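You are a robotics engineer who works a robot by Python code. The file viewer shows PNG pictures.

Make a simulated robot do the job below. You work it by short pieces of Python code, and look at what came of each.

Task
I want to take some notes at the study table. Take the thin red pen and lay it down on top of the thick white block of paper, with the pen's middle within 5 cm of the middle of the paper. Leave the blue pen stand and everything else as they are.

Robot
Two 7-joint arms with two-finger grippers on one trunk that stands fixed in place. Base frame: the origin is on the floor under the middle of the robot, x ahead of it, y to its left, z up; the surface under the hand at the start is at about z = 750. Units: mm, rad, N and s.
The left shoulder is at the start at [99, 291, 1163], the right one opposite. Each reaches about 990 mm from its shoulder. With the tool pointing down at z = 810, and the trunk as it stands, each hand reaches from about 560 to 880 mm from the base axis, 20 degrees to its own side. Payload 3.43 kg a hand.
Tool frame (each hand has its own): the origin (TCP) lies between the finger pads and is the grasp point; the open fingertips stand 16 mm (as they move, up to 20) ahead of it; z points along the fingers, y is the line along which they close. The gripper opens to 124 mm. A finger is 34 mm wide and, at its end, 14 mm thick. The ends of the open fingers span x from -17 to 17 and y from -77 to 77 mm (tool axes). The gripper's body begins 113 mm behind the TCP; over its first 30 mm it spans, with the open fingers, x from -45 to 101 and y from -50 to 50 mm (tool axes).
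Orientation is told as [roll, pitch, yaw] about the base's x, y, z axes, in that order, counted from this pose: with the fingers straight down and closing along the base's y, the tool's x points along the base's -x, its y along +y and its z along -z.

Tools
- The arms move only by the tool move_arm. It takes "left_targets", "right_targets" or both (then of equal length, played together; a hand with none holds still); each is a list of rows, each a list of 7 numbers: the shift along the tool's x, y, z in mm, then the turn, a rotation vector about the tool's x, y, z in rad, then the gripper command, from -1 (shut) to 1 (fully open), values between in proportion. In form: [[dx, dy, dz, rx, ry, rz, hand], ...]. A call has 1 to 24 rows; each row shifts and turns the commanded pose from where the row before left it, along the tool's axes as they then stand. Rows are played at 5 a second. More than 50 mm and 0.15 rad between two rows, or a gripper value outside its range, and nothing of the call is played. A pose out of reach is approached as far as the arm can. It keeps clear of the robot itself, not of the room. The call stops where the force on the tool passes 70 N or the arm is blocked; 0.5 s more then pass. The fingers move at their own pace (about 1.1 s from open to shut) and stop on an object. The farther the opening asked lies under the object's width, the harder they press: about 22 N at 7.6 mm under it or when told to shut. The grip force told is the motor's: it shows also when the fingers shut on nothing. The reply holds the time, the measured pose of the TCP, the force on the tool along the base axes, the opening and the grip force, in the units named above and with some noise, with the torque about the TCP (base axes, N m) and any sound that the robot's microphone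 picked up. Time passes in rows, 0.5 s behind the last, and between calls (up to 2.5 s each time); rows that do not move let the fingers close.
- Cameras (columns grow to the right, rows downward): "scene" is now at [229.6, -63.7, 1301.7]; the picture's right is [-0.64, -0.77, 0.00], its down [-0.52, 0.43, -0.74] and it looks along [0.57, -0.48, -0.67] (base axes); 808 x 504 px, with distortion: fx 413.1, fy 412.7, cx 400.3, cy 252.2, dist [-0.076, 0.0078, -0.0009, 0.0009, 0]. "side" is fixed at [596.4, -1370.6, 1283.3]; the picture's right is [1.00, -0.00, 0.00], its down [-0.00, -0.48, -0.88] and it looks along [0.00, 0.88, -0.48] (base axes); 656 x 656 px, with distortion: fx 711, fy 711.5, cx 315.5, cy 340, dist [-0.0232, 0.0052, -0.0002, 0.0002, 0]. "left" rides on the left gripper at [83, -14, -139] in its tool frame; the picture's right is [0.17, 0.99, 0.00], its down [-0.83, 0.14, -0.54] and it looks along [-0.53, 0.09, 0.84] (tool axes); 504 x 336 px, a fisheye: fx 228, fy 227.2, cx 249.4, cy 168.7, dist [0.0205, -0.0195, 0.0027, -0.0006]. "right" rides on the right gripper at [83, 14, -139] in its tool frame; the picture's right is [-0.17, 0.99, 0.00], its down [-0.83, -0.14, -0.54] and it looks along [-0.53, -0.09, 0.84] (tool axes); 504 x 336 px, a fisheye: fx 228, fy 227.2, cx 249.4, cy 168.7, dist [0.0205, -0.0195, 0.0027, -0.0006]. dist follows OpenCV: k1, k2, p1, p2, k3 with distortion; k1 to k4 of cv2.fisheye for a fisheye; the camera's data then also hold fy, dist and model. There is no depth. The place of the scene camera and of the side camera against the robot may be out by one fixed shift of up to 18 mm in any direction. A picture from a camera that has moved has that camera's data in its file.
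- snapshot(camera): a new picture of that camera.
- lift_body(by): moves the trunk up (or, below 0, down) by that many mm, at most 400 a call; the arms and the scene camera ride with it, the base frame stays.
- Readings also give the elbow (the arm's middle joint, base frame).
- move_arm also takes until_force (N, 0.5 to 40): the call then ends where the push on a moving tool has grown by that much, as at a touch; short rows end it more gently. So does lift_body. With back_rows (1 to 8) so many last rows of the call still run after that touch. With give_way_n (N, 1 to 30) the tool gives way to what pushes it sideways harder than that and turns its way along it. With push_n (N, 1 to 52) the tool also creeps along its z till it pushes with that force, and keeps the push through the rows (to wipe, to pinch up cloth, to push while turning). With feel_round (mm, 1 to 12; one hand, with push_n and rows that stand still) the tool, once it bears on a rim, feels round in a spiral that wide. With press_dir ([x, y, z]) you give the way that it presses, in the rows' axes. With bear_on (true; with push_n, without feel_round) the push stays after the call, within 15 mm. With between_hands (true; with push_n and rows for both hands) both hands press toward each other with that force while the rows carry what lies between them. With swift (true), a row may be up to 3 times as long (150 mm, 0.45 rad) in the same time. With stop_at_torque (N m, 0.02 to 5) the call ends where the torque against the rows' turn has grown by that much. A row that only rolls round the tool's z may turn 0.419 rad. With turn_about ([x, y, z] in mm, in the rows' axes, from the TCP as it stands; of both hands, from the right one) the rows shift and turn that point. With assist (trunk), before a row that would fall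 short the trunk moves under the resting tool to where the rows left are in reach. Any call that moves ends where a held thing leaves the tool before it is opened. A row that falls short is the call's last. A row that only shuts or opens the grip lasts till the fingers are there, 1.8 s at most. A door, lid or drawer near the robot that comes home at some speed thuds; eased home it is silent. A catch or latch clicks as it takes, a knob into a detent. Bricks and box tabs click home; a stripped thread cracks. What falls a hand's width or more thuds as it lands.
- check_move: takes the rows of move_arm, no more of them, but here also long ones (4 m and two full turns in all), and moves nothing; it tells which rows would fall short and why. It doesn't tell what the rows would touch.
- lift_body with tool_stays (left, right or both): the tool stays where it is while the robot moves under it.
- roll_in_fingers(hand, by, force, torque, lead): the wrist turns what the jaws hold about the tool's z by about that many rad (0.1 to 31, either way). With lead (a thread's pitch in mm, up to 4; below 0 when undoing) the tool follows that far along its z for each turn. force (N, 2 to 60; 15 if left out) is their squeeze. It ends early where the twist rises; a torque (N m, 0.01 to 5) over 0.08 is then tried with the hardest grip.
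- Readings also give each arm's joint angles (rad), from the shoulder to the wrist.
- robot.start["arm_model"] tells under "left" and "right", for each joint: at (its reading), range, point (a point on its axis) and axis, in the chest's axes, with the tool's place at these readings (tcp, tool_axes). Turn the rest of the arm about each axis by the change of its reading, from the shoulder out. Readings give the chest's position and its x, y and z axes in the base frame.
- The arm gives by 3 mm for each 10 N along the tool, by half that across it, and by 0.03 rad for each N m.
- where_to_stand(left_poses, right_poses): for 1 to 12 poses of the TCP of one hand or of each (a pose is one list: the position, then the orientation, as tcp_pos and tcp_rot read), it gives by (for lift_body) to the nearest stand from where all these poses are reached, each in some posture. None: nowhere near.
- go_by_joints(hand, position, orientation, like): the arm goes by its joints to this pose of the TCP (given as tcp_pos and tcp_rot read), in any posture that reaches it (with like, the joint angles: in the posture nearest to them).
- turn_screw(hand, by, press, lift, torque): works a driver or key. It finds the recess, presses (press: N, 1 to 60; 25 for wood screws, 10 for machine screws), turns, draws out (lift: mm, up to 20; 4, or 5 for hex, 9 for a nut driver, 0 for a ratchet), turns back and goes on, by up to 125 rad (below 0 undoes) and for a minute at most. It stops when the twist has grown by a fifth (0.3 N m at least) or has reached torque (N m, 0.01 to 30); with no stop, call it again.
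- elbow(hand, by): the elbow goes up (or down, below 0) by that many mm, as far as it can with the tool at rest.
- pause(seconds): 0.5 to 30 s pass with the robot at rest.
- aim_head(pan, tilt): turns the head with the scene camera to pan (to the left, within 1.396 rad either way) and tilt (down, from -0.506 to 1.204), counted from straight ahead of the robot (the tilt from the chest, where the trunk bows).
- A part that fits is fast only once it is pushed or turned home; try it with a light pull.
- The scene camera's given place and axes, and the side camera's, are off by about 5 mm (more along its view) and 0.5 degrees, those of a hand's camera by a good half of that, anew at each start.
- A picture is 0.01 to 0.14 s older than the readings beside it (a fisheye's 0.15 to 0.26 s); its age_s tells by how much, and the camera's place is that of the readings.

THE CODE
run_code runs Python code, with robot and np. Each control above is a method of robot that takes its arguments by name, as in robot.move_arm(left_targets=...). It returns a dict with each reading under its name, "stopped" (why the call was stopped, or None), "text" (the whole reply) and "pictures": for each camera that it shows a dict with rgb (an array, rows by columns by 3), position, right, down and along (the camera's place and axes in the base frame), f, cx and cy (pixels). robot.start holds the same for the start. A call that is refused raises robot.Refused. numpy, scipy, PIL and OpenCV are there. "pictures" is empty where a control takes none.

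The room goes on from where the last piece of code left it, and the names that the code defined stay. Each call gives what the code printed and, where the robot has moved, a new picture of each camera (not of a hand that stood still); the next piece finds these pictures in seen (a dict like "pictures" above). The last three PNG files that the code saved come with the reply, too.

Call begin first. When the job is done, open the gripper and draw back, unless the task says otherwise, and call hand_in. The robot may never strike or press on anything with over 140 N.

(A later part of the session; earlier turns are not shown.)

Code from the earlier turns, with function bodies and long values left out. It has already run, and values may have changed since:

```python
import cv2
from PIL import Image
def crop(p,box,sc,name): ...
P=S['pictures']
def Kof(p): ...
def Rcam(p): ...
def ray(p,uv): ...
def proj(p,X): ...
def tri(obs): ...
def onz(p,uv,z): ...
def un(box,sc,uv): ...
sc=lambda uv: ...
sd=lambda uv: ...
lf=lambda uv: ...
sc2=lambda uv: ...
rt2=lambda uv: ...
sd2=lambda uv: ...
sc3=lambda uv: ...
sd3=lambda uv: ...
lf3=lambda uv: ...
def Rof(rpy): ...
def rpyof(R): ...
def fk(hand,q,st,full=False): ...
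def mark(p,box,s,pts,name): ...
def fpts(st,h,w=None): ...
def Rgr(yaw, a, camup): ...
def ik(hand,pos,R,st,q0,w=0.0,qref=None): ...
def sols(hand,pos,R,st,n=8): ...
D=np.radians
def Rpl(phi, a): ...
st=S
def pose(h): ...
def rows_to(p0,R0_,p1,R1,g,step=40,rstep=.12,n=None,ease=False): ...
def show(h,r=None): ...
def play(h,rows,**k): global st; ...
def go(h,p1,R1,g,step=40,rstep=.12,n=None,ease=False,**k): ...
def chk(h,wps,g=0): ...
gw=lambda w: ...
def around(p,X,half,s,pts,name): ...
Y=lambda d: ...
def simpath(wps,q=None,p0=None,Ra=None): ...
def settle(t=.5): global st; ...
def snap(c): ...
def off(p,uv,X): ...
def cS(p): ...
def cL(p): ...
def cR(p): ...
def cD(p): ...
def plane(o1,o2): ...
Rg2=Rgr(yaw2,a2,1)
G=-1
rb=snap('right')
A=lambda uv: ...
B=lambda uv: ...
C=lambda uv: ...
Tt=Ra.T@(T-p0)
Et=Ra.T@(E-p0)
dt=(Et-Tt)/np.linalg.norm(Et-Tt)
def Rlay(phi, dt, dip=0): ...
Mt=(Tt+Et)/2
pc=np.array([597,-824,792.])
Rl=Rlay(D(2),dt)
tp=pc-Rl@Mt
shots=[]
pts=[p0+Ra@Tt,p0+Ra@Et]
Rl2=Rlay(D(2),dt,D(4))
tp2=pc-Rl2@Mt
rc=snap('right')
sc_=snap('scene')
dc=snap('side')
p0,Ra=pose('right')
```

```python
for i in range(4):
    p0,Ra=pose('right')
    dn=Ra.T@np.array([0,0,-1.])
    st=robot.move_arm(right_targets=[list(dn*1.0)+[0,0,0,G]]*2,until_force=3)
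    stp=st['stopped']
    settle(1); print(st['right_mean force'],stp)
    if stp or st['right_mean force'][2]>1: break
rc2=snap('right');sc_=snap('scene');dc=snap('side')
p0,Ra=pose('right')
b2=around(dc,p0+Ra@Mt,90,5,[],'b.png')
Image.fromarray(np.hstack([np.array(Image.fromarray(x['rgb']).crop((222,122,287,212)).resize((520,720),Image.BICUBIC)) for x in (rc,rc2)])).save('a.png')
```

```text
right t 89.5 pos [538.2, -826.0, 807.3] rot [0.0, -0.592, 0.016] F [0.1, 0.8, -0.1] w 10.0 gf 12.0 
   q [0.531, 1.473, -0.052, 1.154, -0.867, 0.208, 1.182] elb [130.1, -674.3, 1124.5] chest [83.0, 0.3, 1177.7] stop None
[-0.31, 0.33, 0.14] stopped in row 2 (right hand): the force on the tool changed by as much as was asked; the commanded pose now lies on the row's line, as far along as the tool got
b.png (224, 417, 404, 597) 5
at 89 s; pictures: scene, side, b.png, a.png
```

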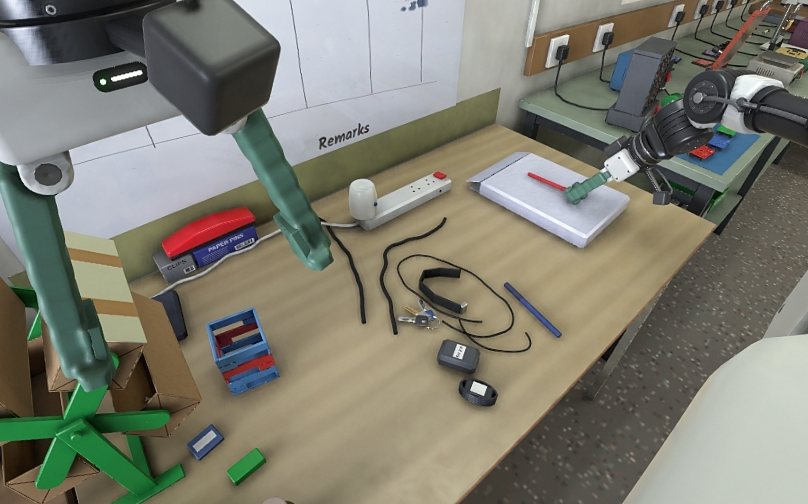

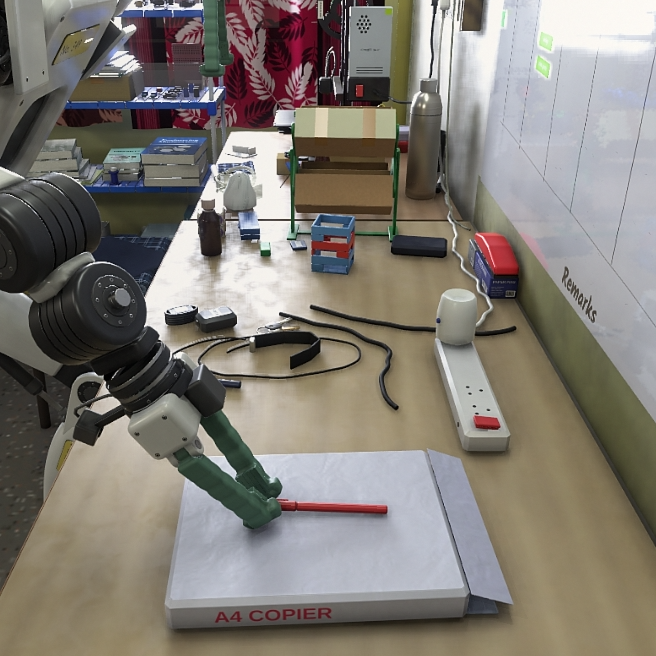

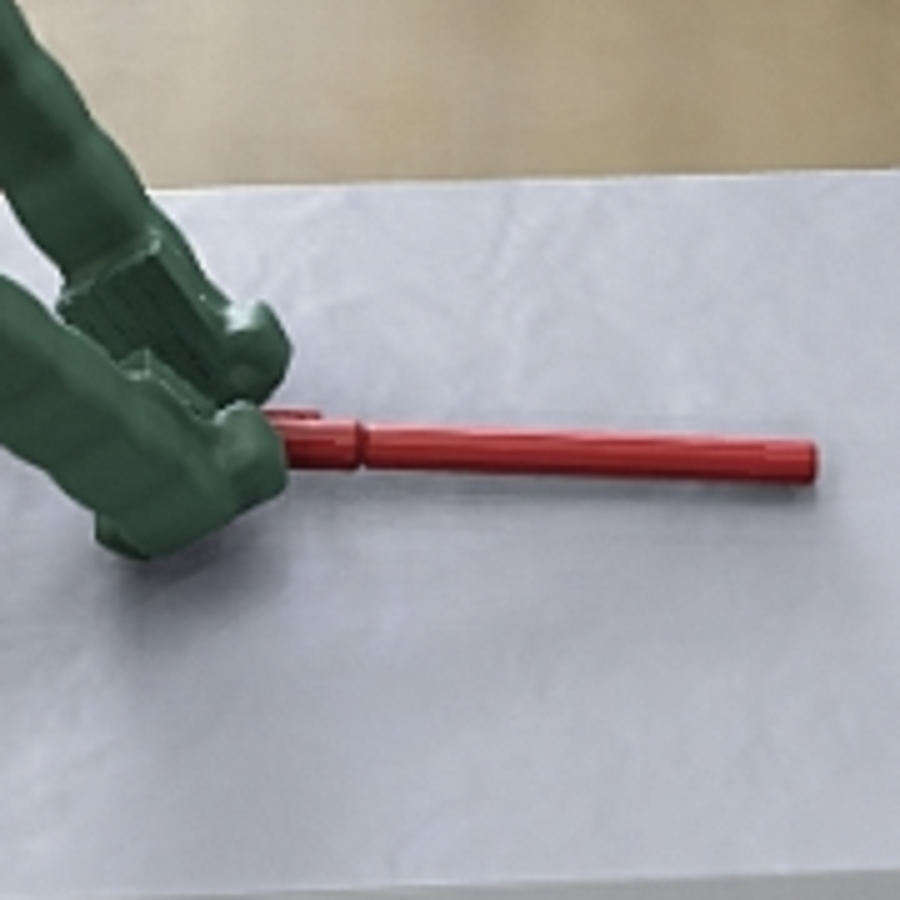

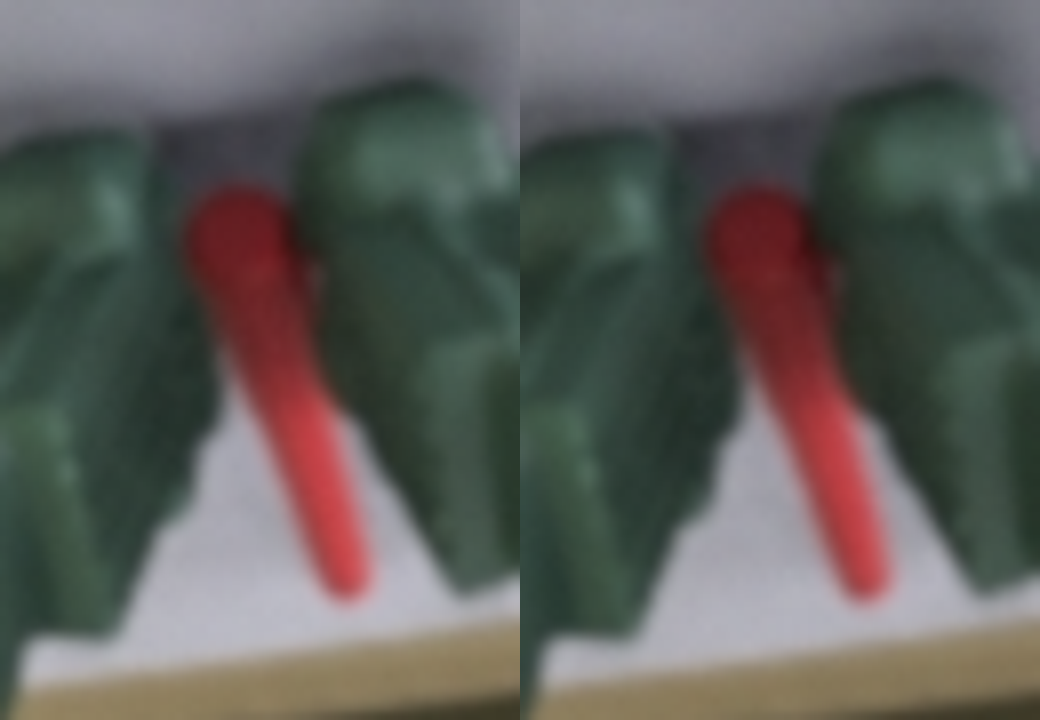

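```python
p0,Ra=pose('right')
Rn=Rlay(D(2),dt,D(7))
go('right',p0+[0,0,1.5],Rn,G,n=6,until_force=4)
settle()
p0,Ra=pose('right'); dn=Ra.T@np.array([0,0,-1.])
st=robot.move_arm(right_targets=[list(dn*.8)+[0,0,0,G]]*5,until_force=2); print(st['stopped'])
settle(); print(st['right_mean force'])
d1=snap('side'); r1_=snap('right')
play('right',[list(-dn*.6)+[0,0,0,G]]+[[0,0,0,0,0,0,gw(w)] for w in(14,14,14)])
settle(1.5); print(st['right_mean force'])
d2=snap('side'); r2_=snap('right')
Image.fromarray(np.vstack([np.array(Image.fromarray(x['rgb']).crop((224,465,404,545)).resize((900,400),Image.BICUBIC)) for x in (d1,d2)])).save('b.png')
Image.fromarray(np.hstack([np.array(Image.fromarray(x['rgb']).crop((222,122,287,212)).resize((520,720),Image.BICUBIC)) for x in (r1_,r2_)])).save('a.png')
```

```text
right t 91.1 pos [538.6, -823.6, 807.8] rot [0.0, -0.533, 0.016] F [-0.3, -0.4, -0.3] w 10.0 gf 12.0 
   q [0.857, 1.422, -0.243, 1.079, -1.038, 0.119, 1.093] elb [144.8, -669.9, 1111.8] chest [83.2, 0.3, 1177.6] stop None
right t 91.6 pos [538.6, -823.5, 807.8] rot [0.0, -0.533, 0.016] F [-0.6, -0.2, 0.3] w 10.0 gf 12.0 
   q [0.857, 1.422, -0.243, 1.079, -1.038, 0.119, 1.093] elb [144.8, -669.9, 1111.8] chest [83.1, 0.3, 1177.7] stop None
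stopped in row 3 (right hand): the force on the tool changed by as much as was asked; the commanded pose now lies on the row's line, as far along as the tool got
right t 93.3 pos [539.8, -826.5, 806.3] rot [0.0, -0.533, 0.016] F [0.1, -0.5, 0.2] w 10.0 gf 11.8 
   q [0.857, 1.421, -0.243, 1.075, -1.037, 0.12, 1.089] elb [144.6, -670.7, 1108.4] chest [83.1, 0.3, 1177.7] stop None
[-0.26, 0.11, 0.14]
right t 94.4 pos [539.7, -826.5, 806.7] rot [0.0, -0.533, 0.016] F [-1.3, -1.0, 0.4] w 13.4 gf 0.1 
   q [0.857, 1.422, -0.243, 1.075, -1.037, 0.12, 1.089] elb [144.6, -670.7, 1108.4] chest [82.9, 0.4, 1177.7] stop None
right t 95.9 pos [539.7, -826.5, 806.7] rot [0.0, -0.533, 0.016] F [0.0, -1.0, 0.6] w 13.4 gf 0.1 
   q [0.857, 1.422, -0.243, 1.075, -1.037, 0.12, 1.089] elb [144.6, -670.7, 1108.4] chest [83.0, 0.4, 1177.7] stop None
[0.0, -0.41, 1.41]
at 96 s; pictures: scene, right, side, b.png, a.png
```

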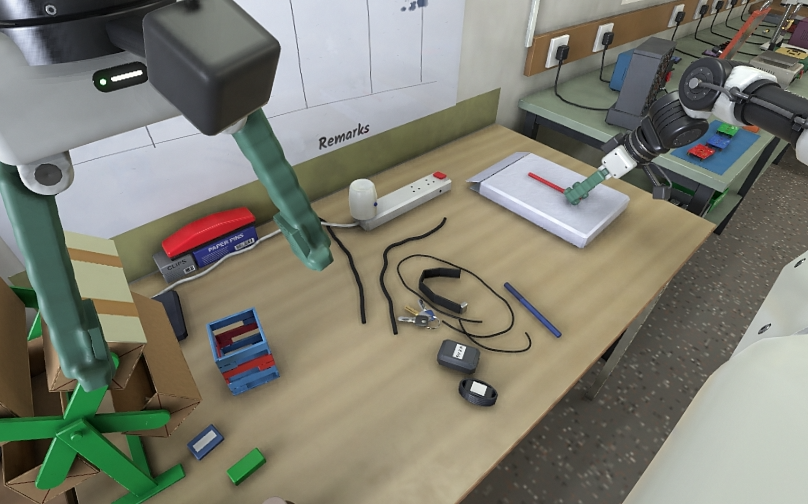

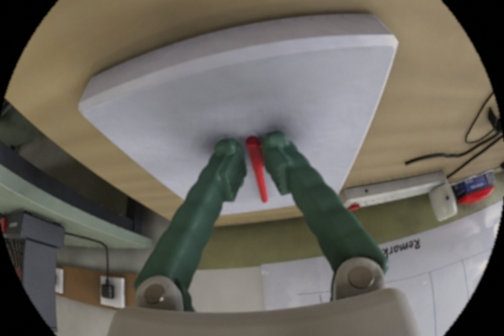

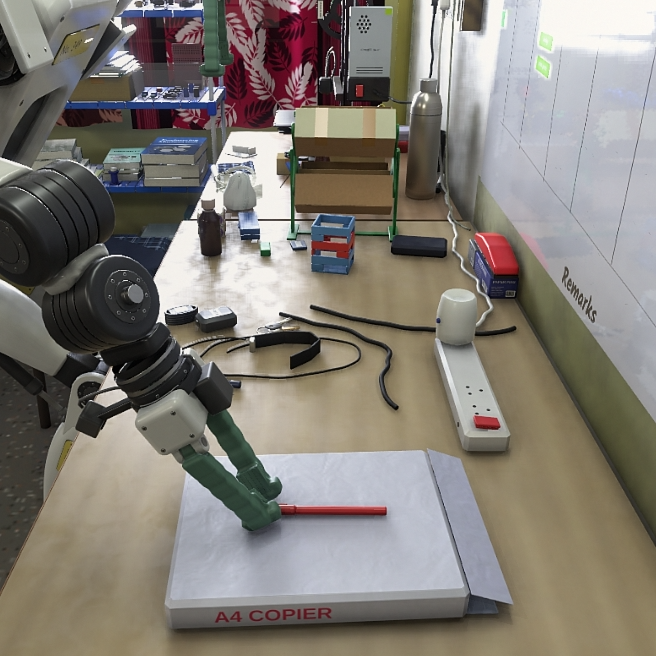

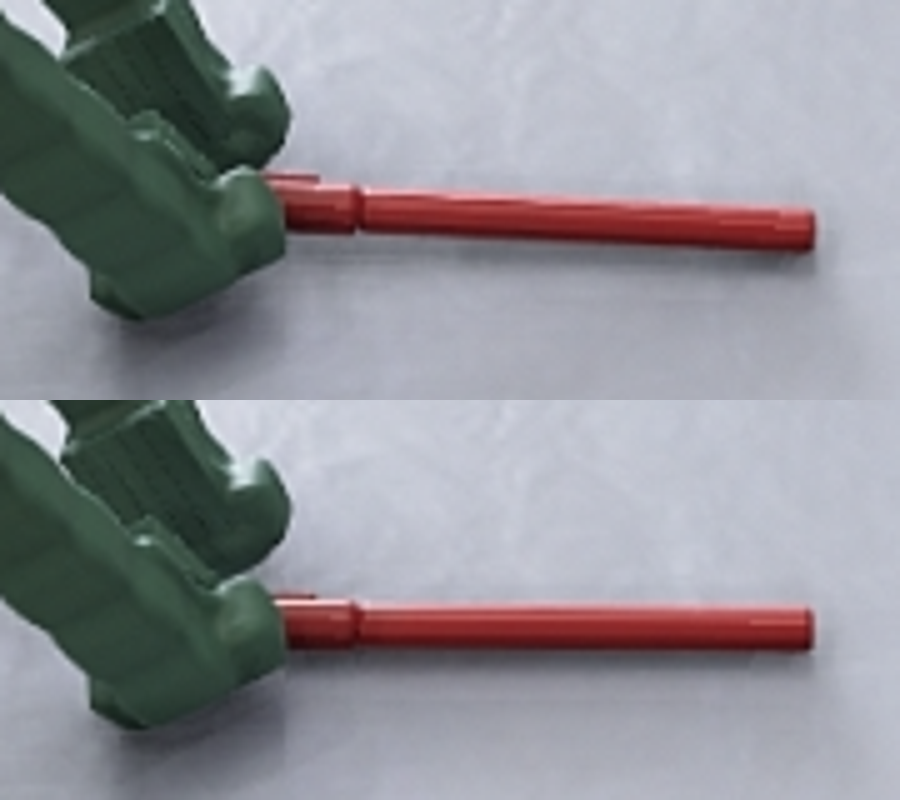

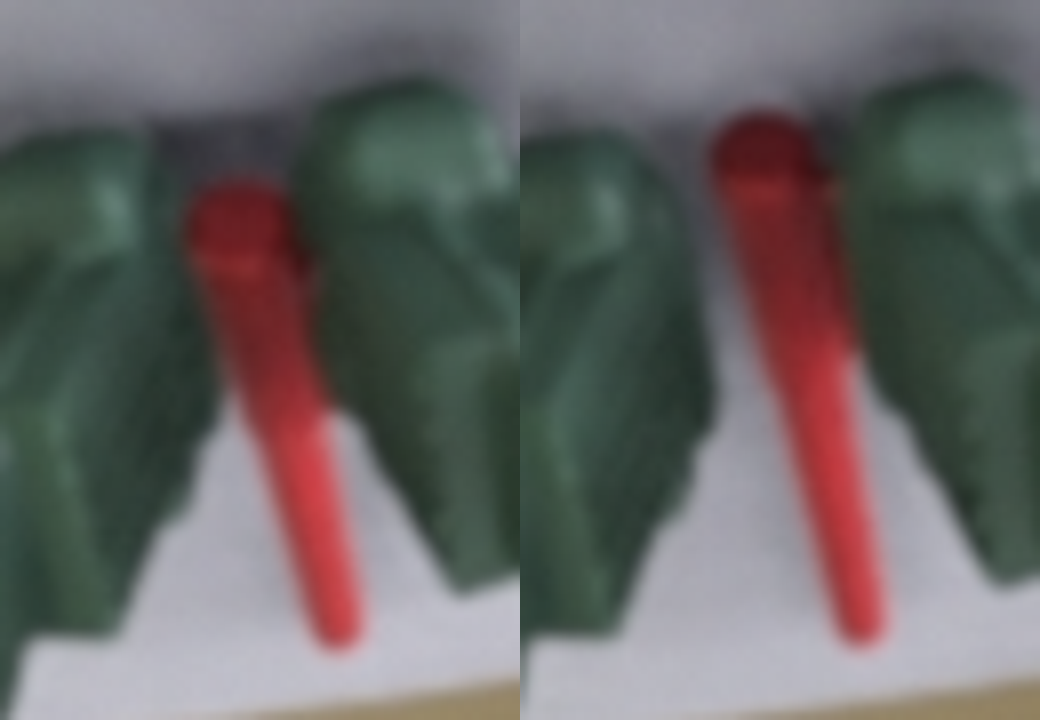

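```python
p0,Ra=pose('right'); up=Ra.T@np.array([0,0,1.])
play('right',[list(up*1.2)+[0,0,0,gw(14)]]+[list(up*1.0)+[0,0,0,gw(w)] for w in(18,22,27,32)])
settle(3); print(st['right_mean force'])
d3=snap('side'); r3_=snap('right')
Image.fromarray(np.vstack([np.array(Image.fromarray(x['rgb']).crop((224,465,404,545)).resize((900,400),Image.BICUBIC)) for x in (d2,d3)])).save('b.png')
Image.fromarray(np.hstack([np.array(Image.fromarray(x['rgb']).crop((212,112,297,212)).resize((595,700),Image.BICUBIC)) for x in (r2_,r3_)])).save('a.png')
```

```text
right t 97.2 pos [538.9, -824.5, 812.7] rot [0.0, -0.533, 0.016] F [0.2, -0.3, -0.3] w 31.5 gf 0.0 
   q [0.855, 1.431, -0.237, 1.084, -1.044, 0.12, 1.098] elb [143.0, -669.6, 1115.1] chest [83.0, 0.3, 1177.7] stop None
right t 100.2 pos [538.8, -824.5, 812.6] rot [0.0, -0.533, 0.016] F [-0.7, -0.8, 0.2] w 31.5 gf 0.1 
   q [0.855, 1.431, -0.237, 1.084, -1.045, 0.12, 1.098] elb [143.0, -669.6, 1115.1] chest [83.1, 0.3, 1177.7] stop None
[-0.05, -0.12, 0.05]
at 100 s; pictures: scene, right, side, b.png, a.png
```

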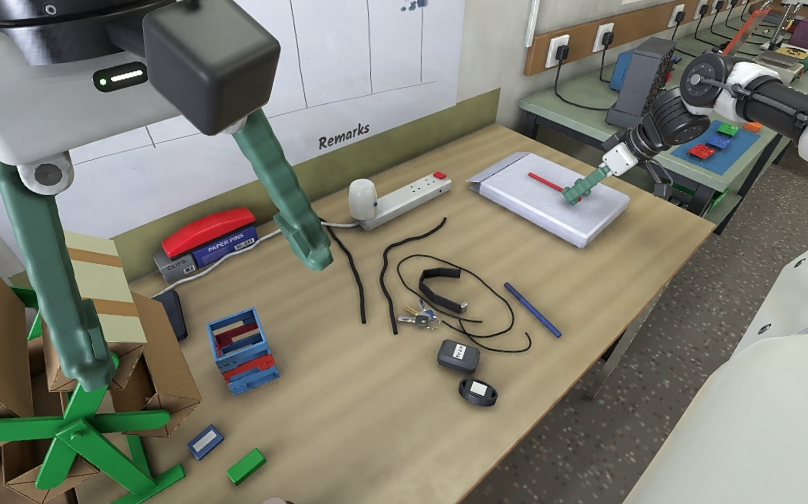

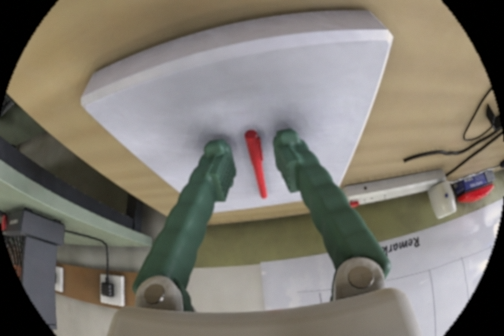

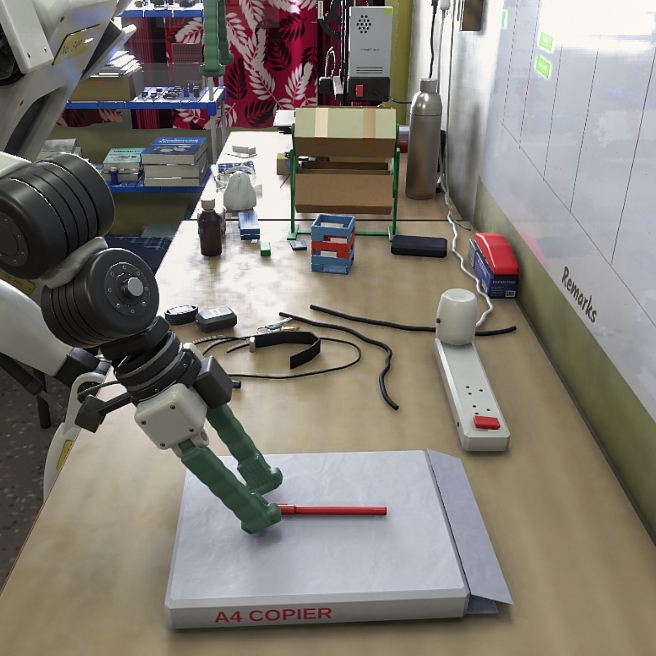

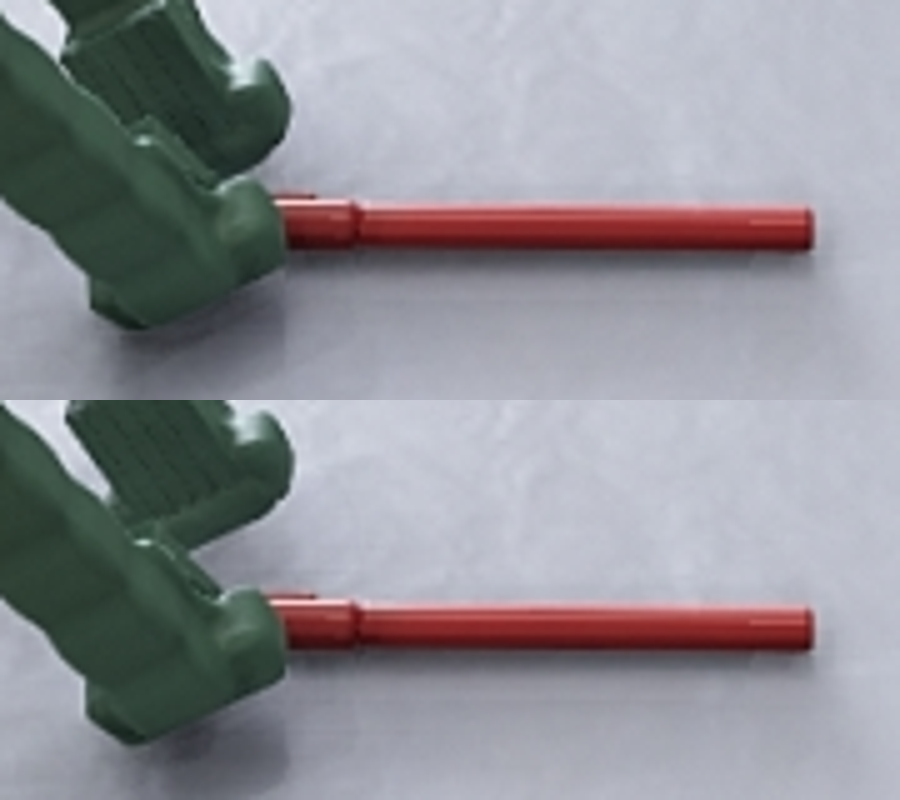

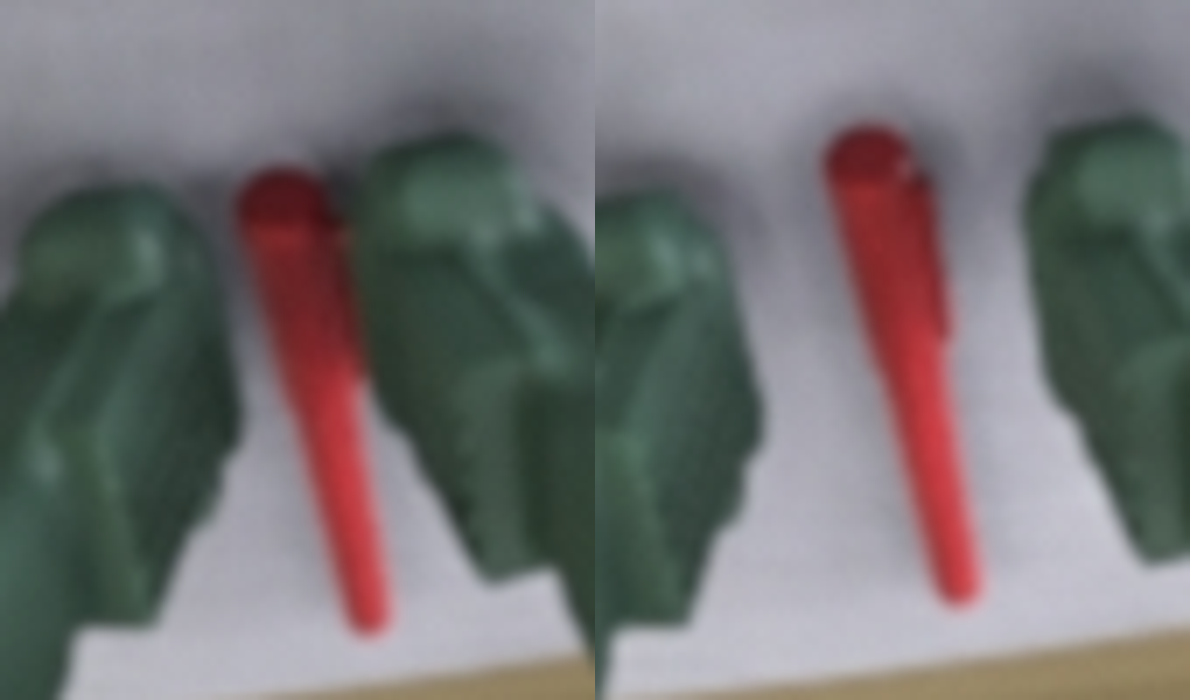

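```python
p0,Ra=pose('right')
go('right',p0+[-5,0,60],None,gw(32),step=8)
chk('right',[([480,-740,1020],Rof([0,-.3,0]))])
go('right',[480,-740,1020],Rof([0,-.3,0]),1,step=20,rstep=.05)
settle(5)
df=snap('side'); sf=snap('scene'); lfin=snap('left')
im=df['rgb'].astype(int); m=(im[...,0]>im[...,1]+50)&(im[...,0]>im[...,2]+50); m[:465]=0; m[590:]=0; m[:,440:]=0
vv,uu=np.nonzero(m); u0,u1=uu.min(),uu.max()
e0=onz(df,(u0,vv[uu<u0+6].mean()),792); e1=onz(df,(u1,vv[uu>u1-6].mean()),792)
cor=np.array([onz(df,un((150,430),3,c),787) for c in((130,84),(63,508),(818,63),(940,472))])
print(e0,e1,np.linalg.norm(e1-e0),'pen middle',(e0+e1)/2,'paper middle',cor.mean(0),'apart',np.linalg.norm(((e0+e1)/2-cor.mean(0))[:2]))
df_=np.abs(cv2.GaussianBlur(df['rgb'],(3,3),0).astype(int)-cv2.GaussianBlur(P['side']['rgb'],(3,3),0).astype(int)).max(2)
Image.fromarray(np.clip(df_*4,0,255).astype(np.uint8)).save('a.png')
Image.fromarray(np.hstack([np.array(Image.fromarray(x['rgb']).crop((180,100,330,270)).resize((600,680),Image.BICUBIC)) for x in (P['left'],lfin)])).save('b.png')
```

```text
right t 102.2 pos [533.6, -825.1, 874.2] rot [-0.002, -0.533, 0.016] F [0.5, 0.4, 0.1] w 31.5 gf 0.1 
   q [0.848, 1.524, -0.188, 1.145, -1.112, 0.157, 1.164] elb [135.5, -674.4, 1148.0] chest [83.0, 0.5, 1177.7] stop None
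every row is in reach
right t 105.0 pos [479.9, -739.7, 1020.2] rot [0.001, -0.306, -0.001] F [-0.5, -0.3, -0.9] w 123.9 gf 0.1 
   q [0.724, 1.972, -0.166, 1.518, -1.222, 0.412, 1.599] elb [110.9, -647.5, 1313.4] chest [82.4, -0.7, 1179.0] stop None
right t 110.0 pos [479.9, -739.7, 1020.3] rot [0.001, -0.306, -0.001] F [-0.1, -0.2, -0.6] w 123.9 gf 0.0 
   q [0.724, 1.972, -0.166, 1.518, -1.222, 0.414, 1.599] elb [110.9, -647.5, 1313.4] chest [82.4, -0.6, 1179.0] stop None
[ 528.6 -826.7  792. ] [ 666.1 -828.   792. ] 137.50614531721845 pen middle [ 597.35 -827.35  792.  ] paper middle [ 593.675 -830.325  787.   ] apart 4.7282396301372
at 110 s; pictures: scene, right, side, a.png, b.png
```

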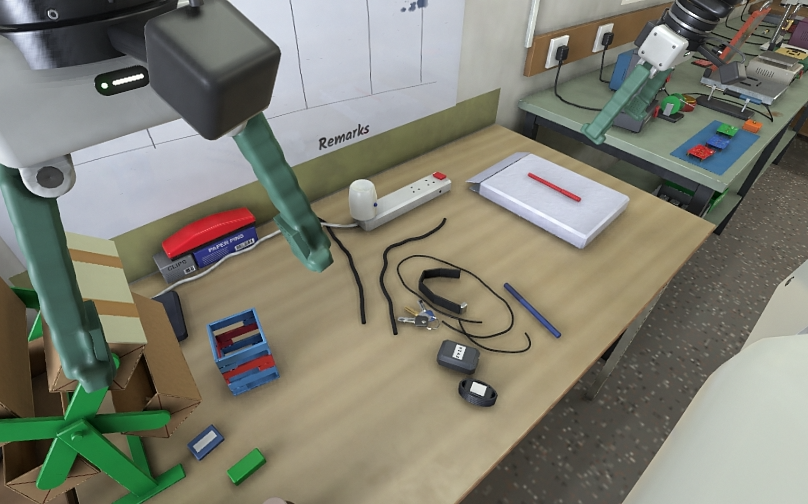

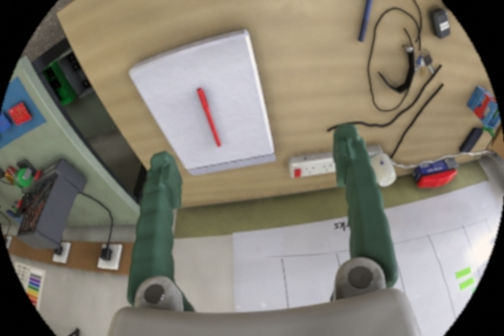

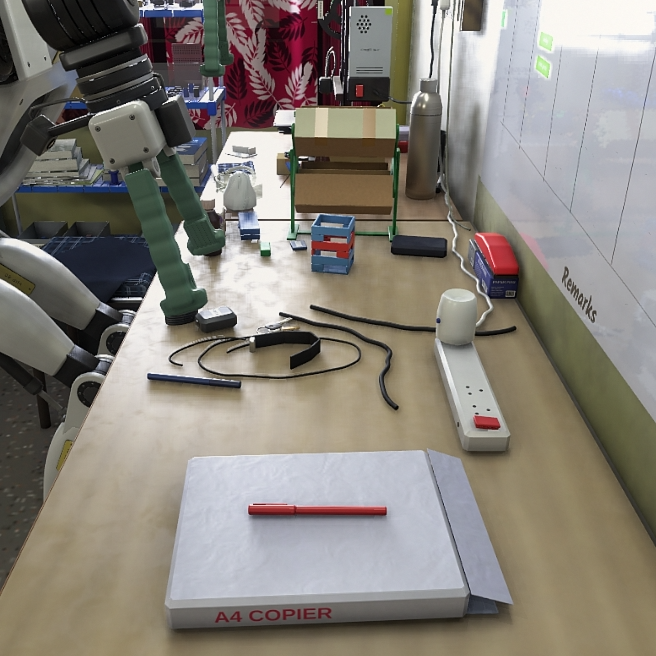

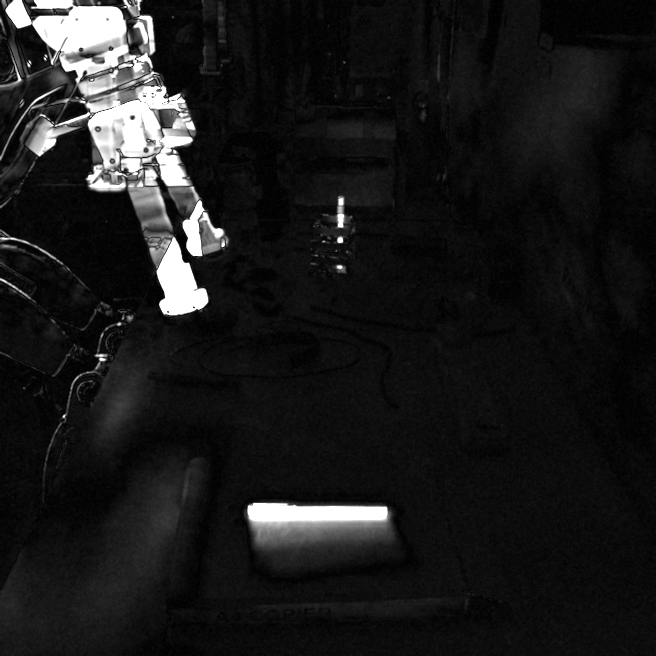

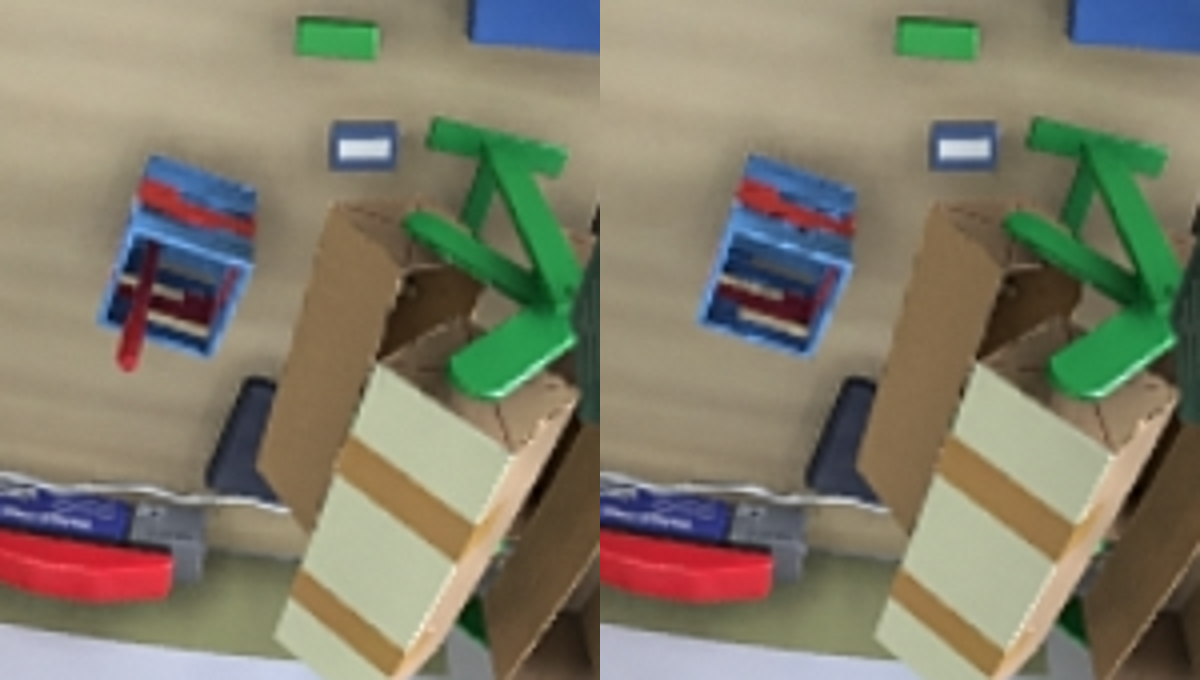

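Request:
hand_in()

```text
Handed in.
```

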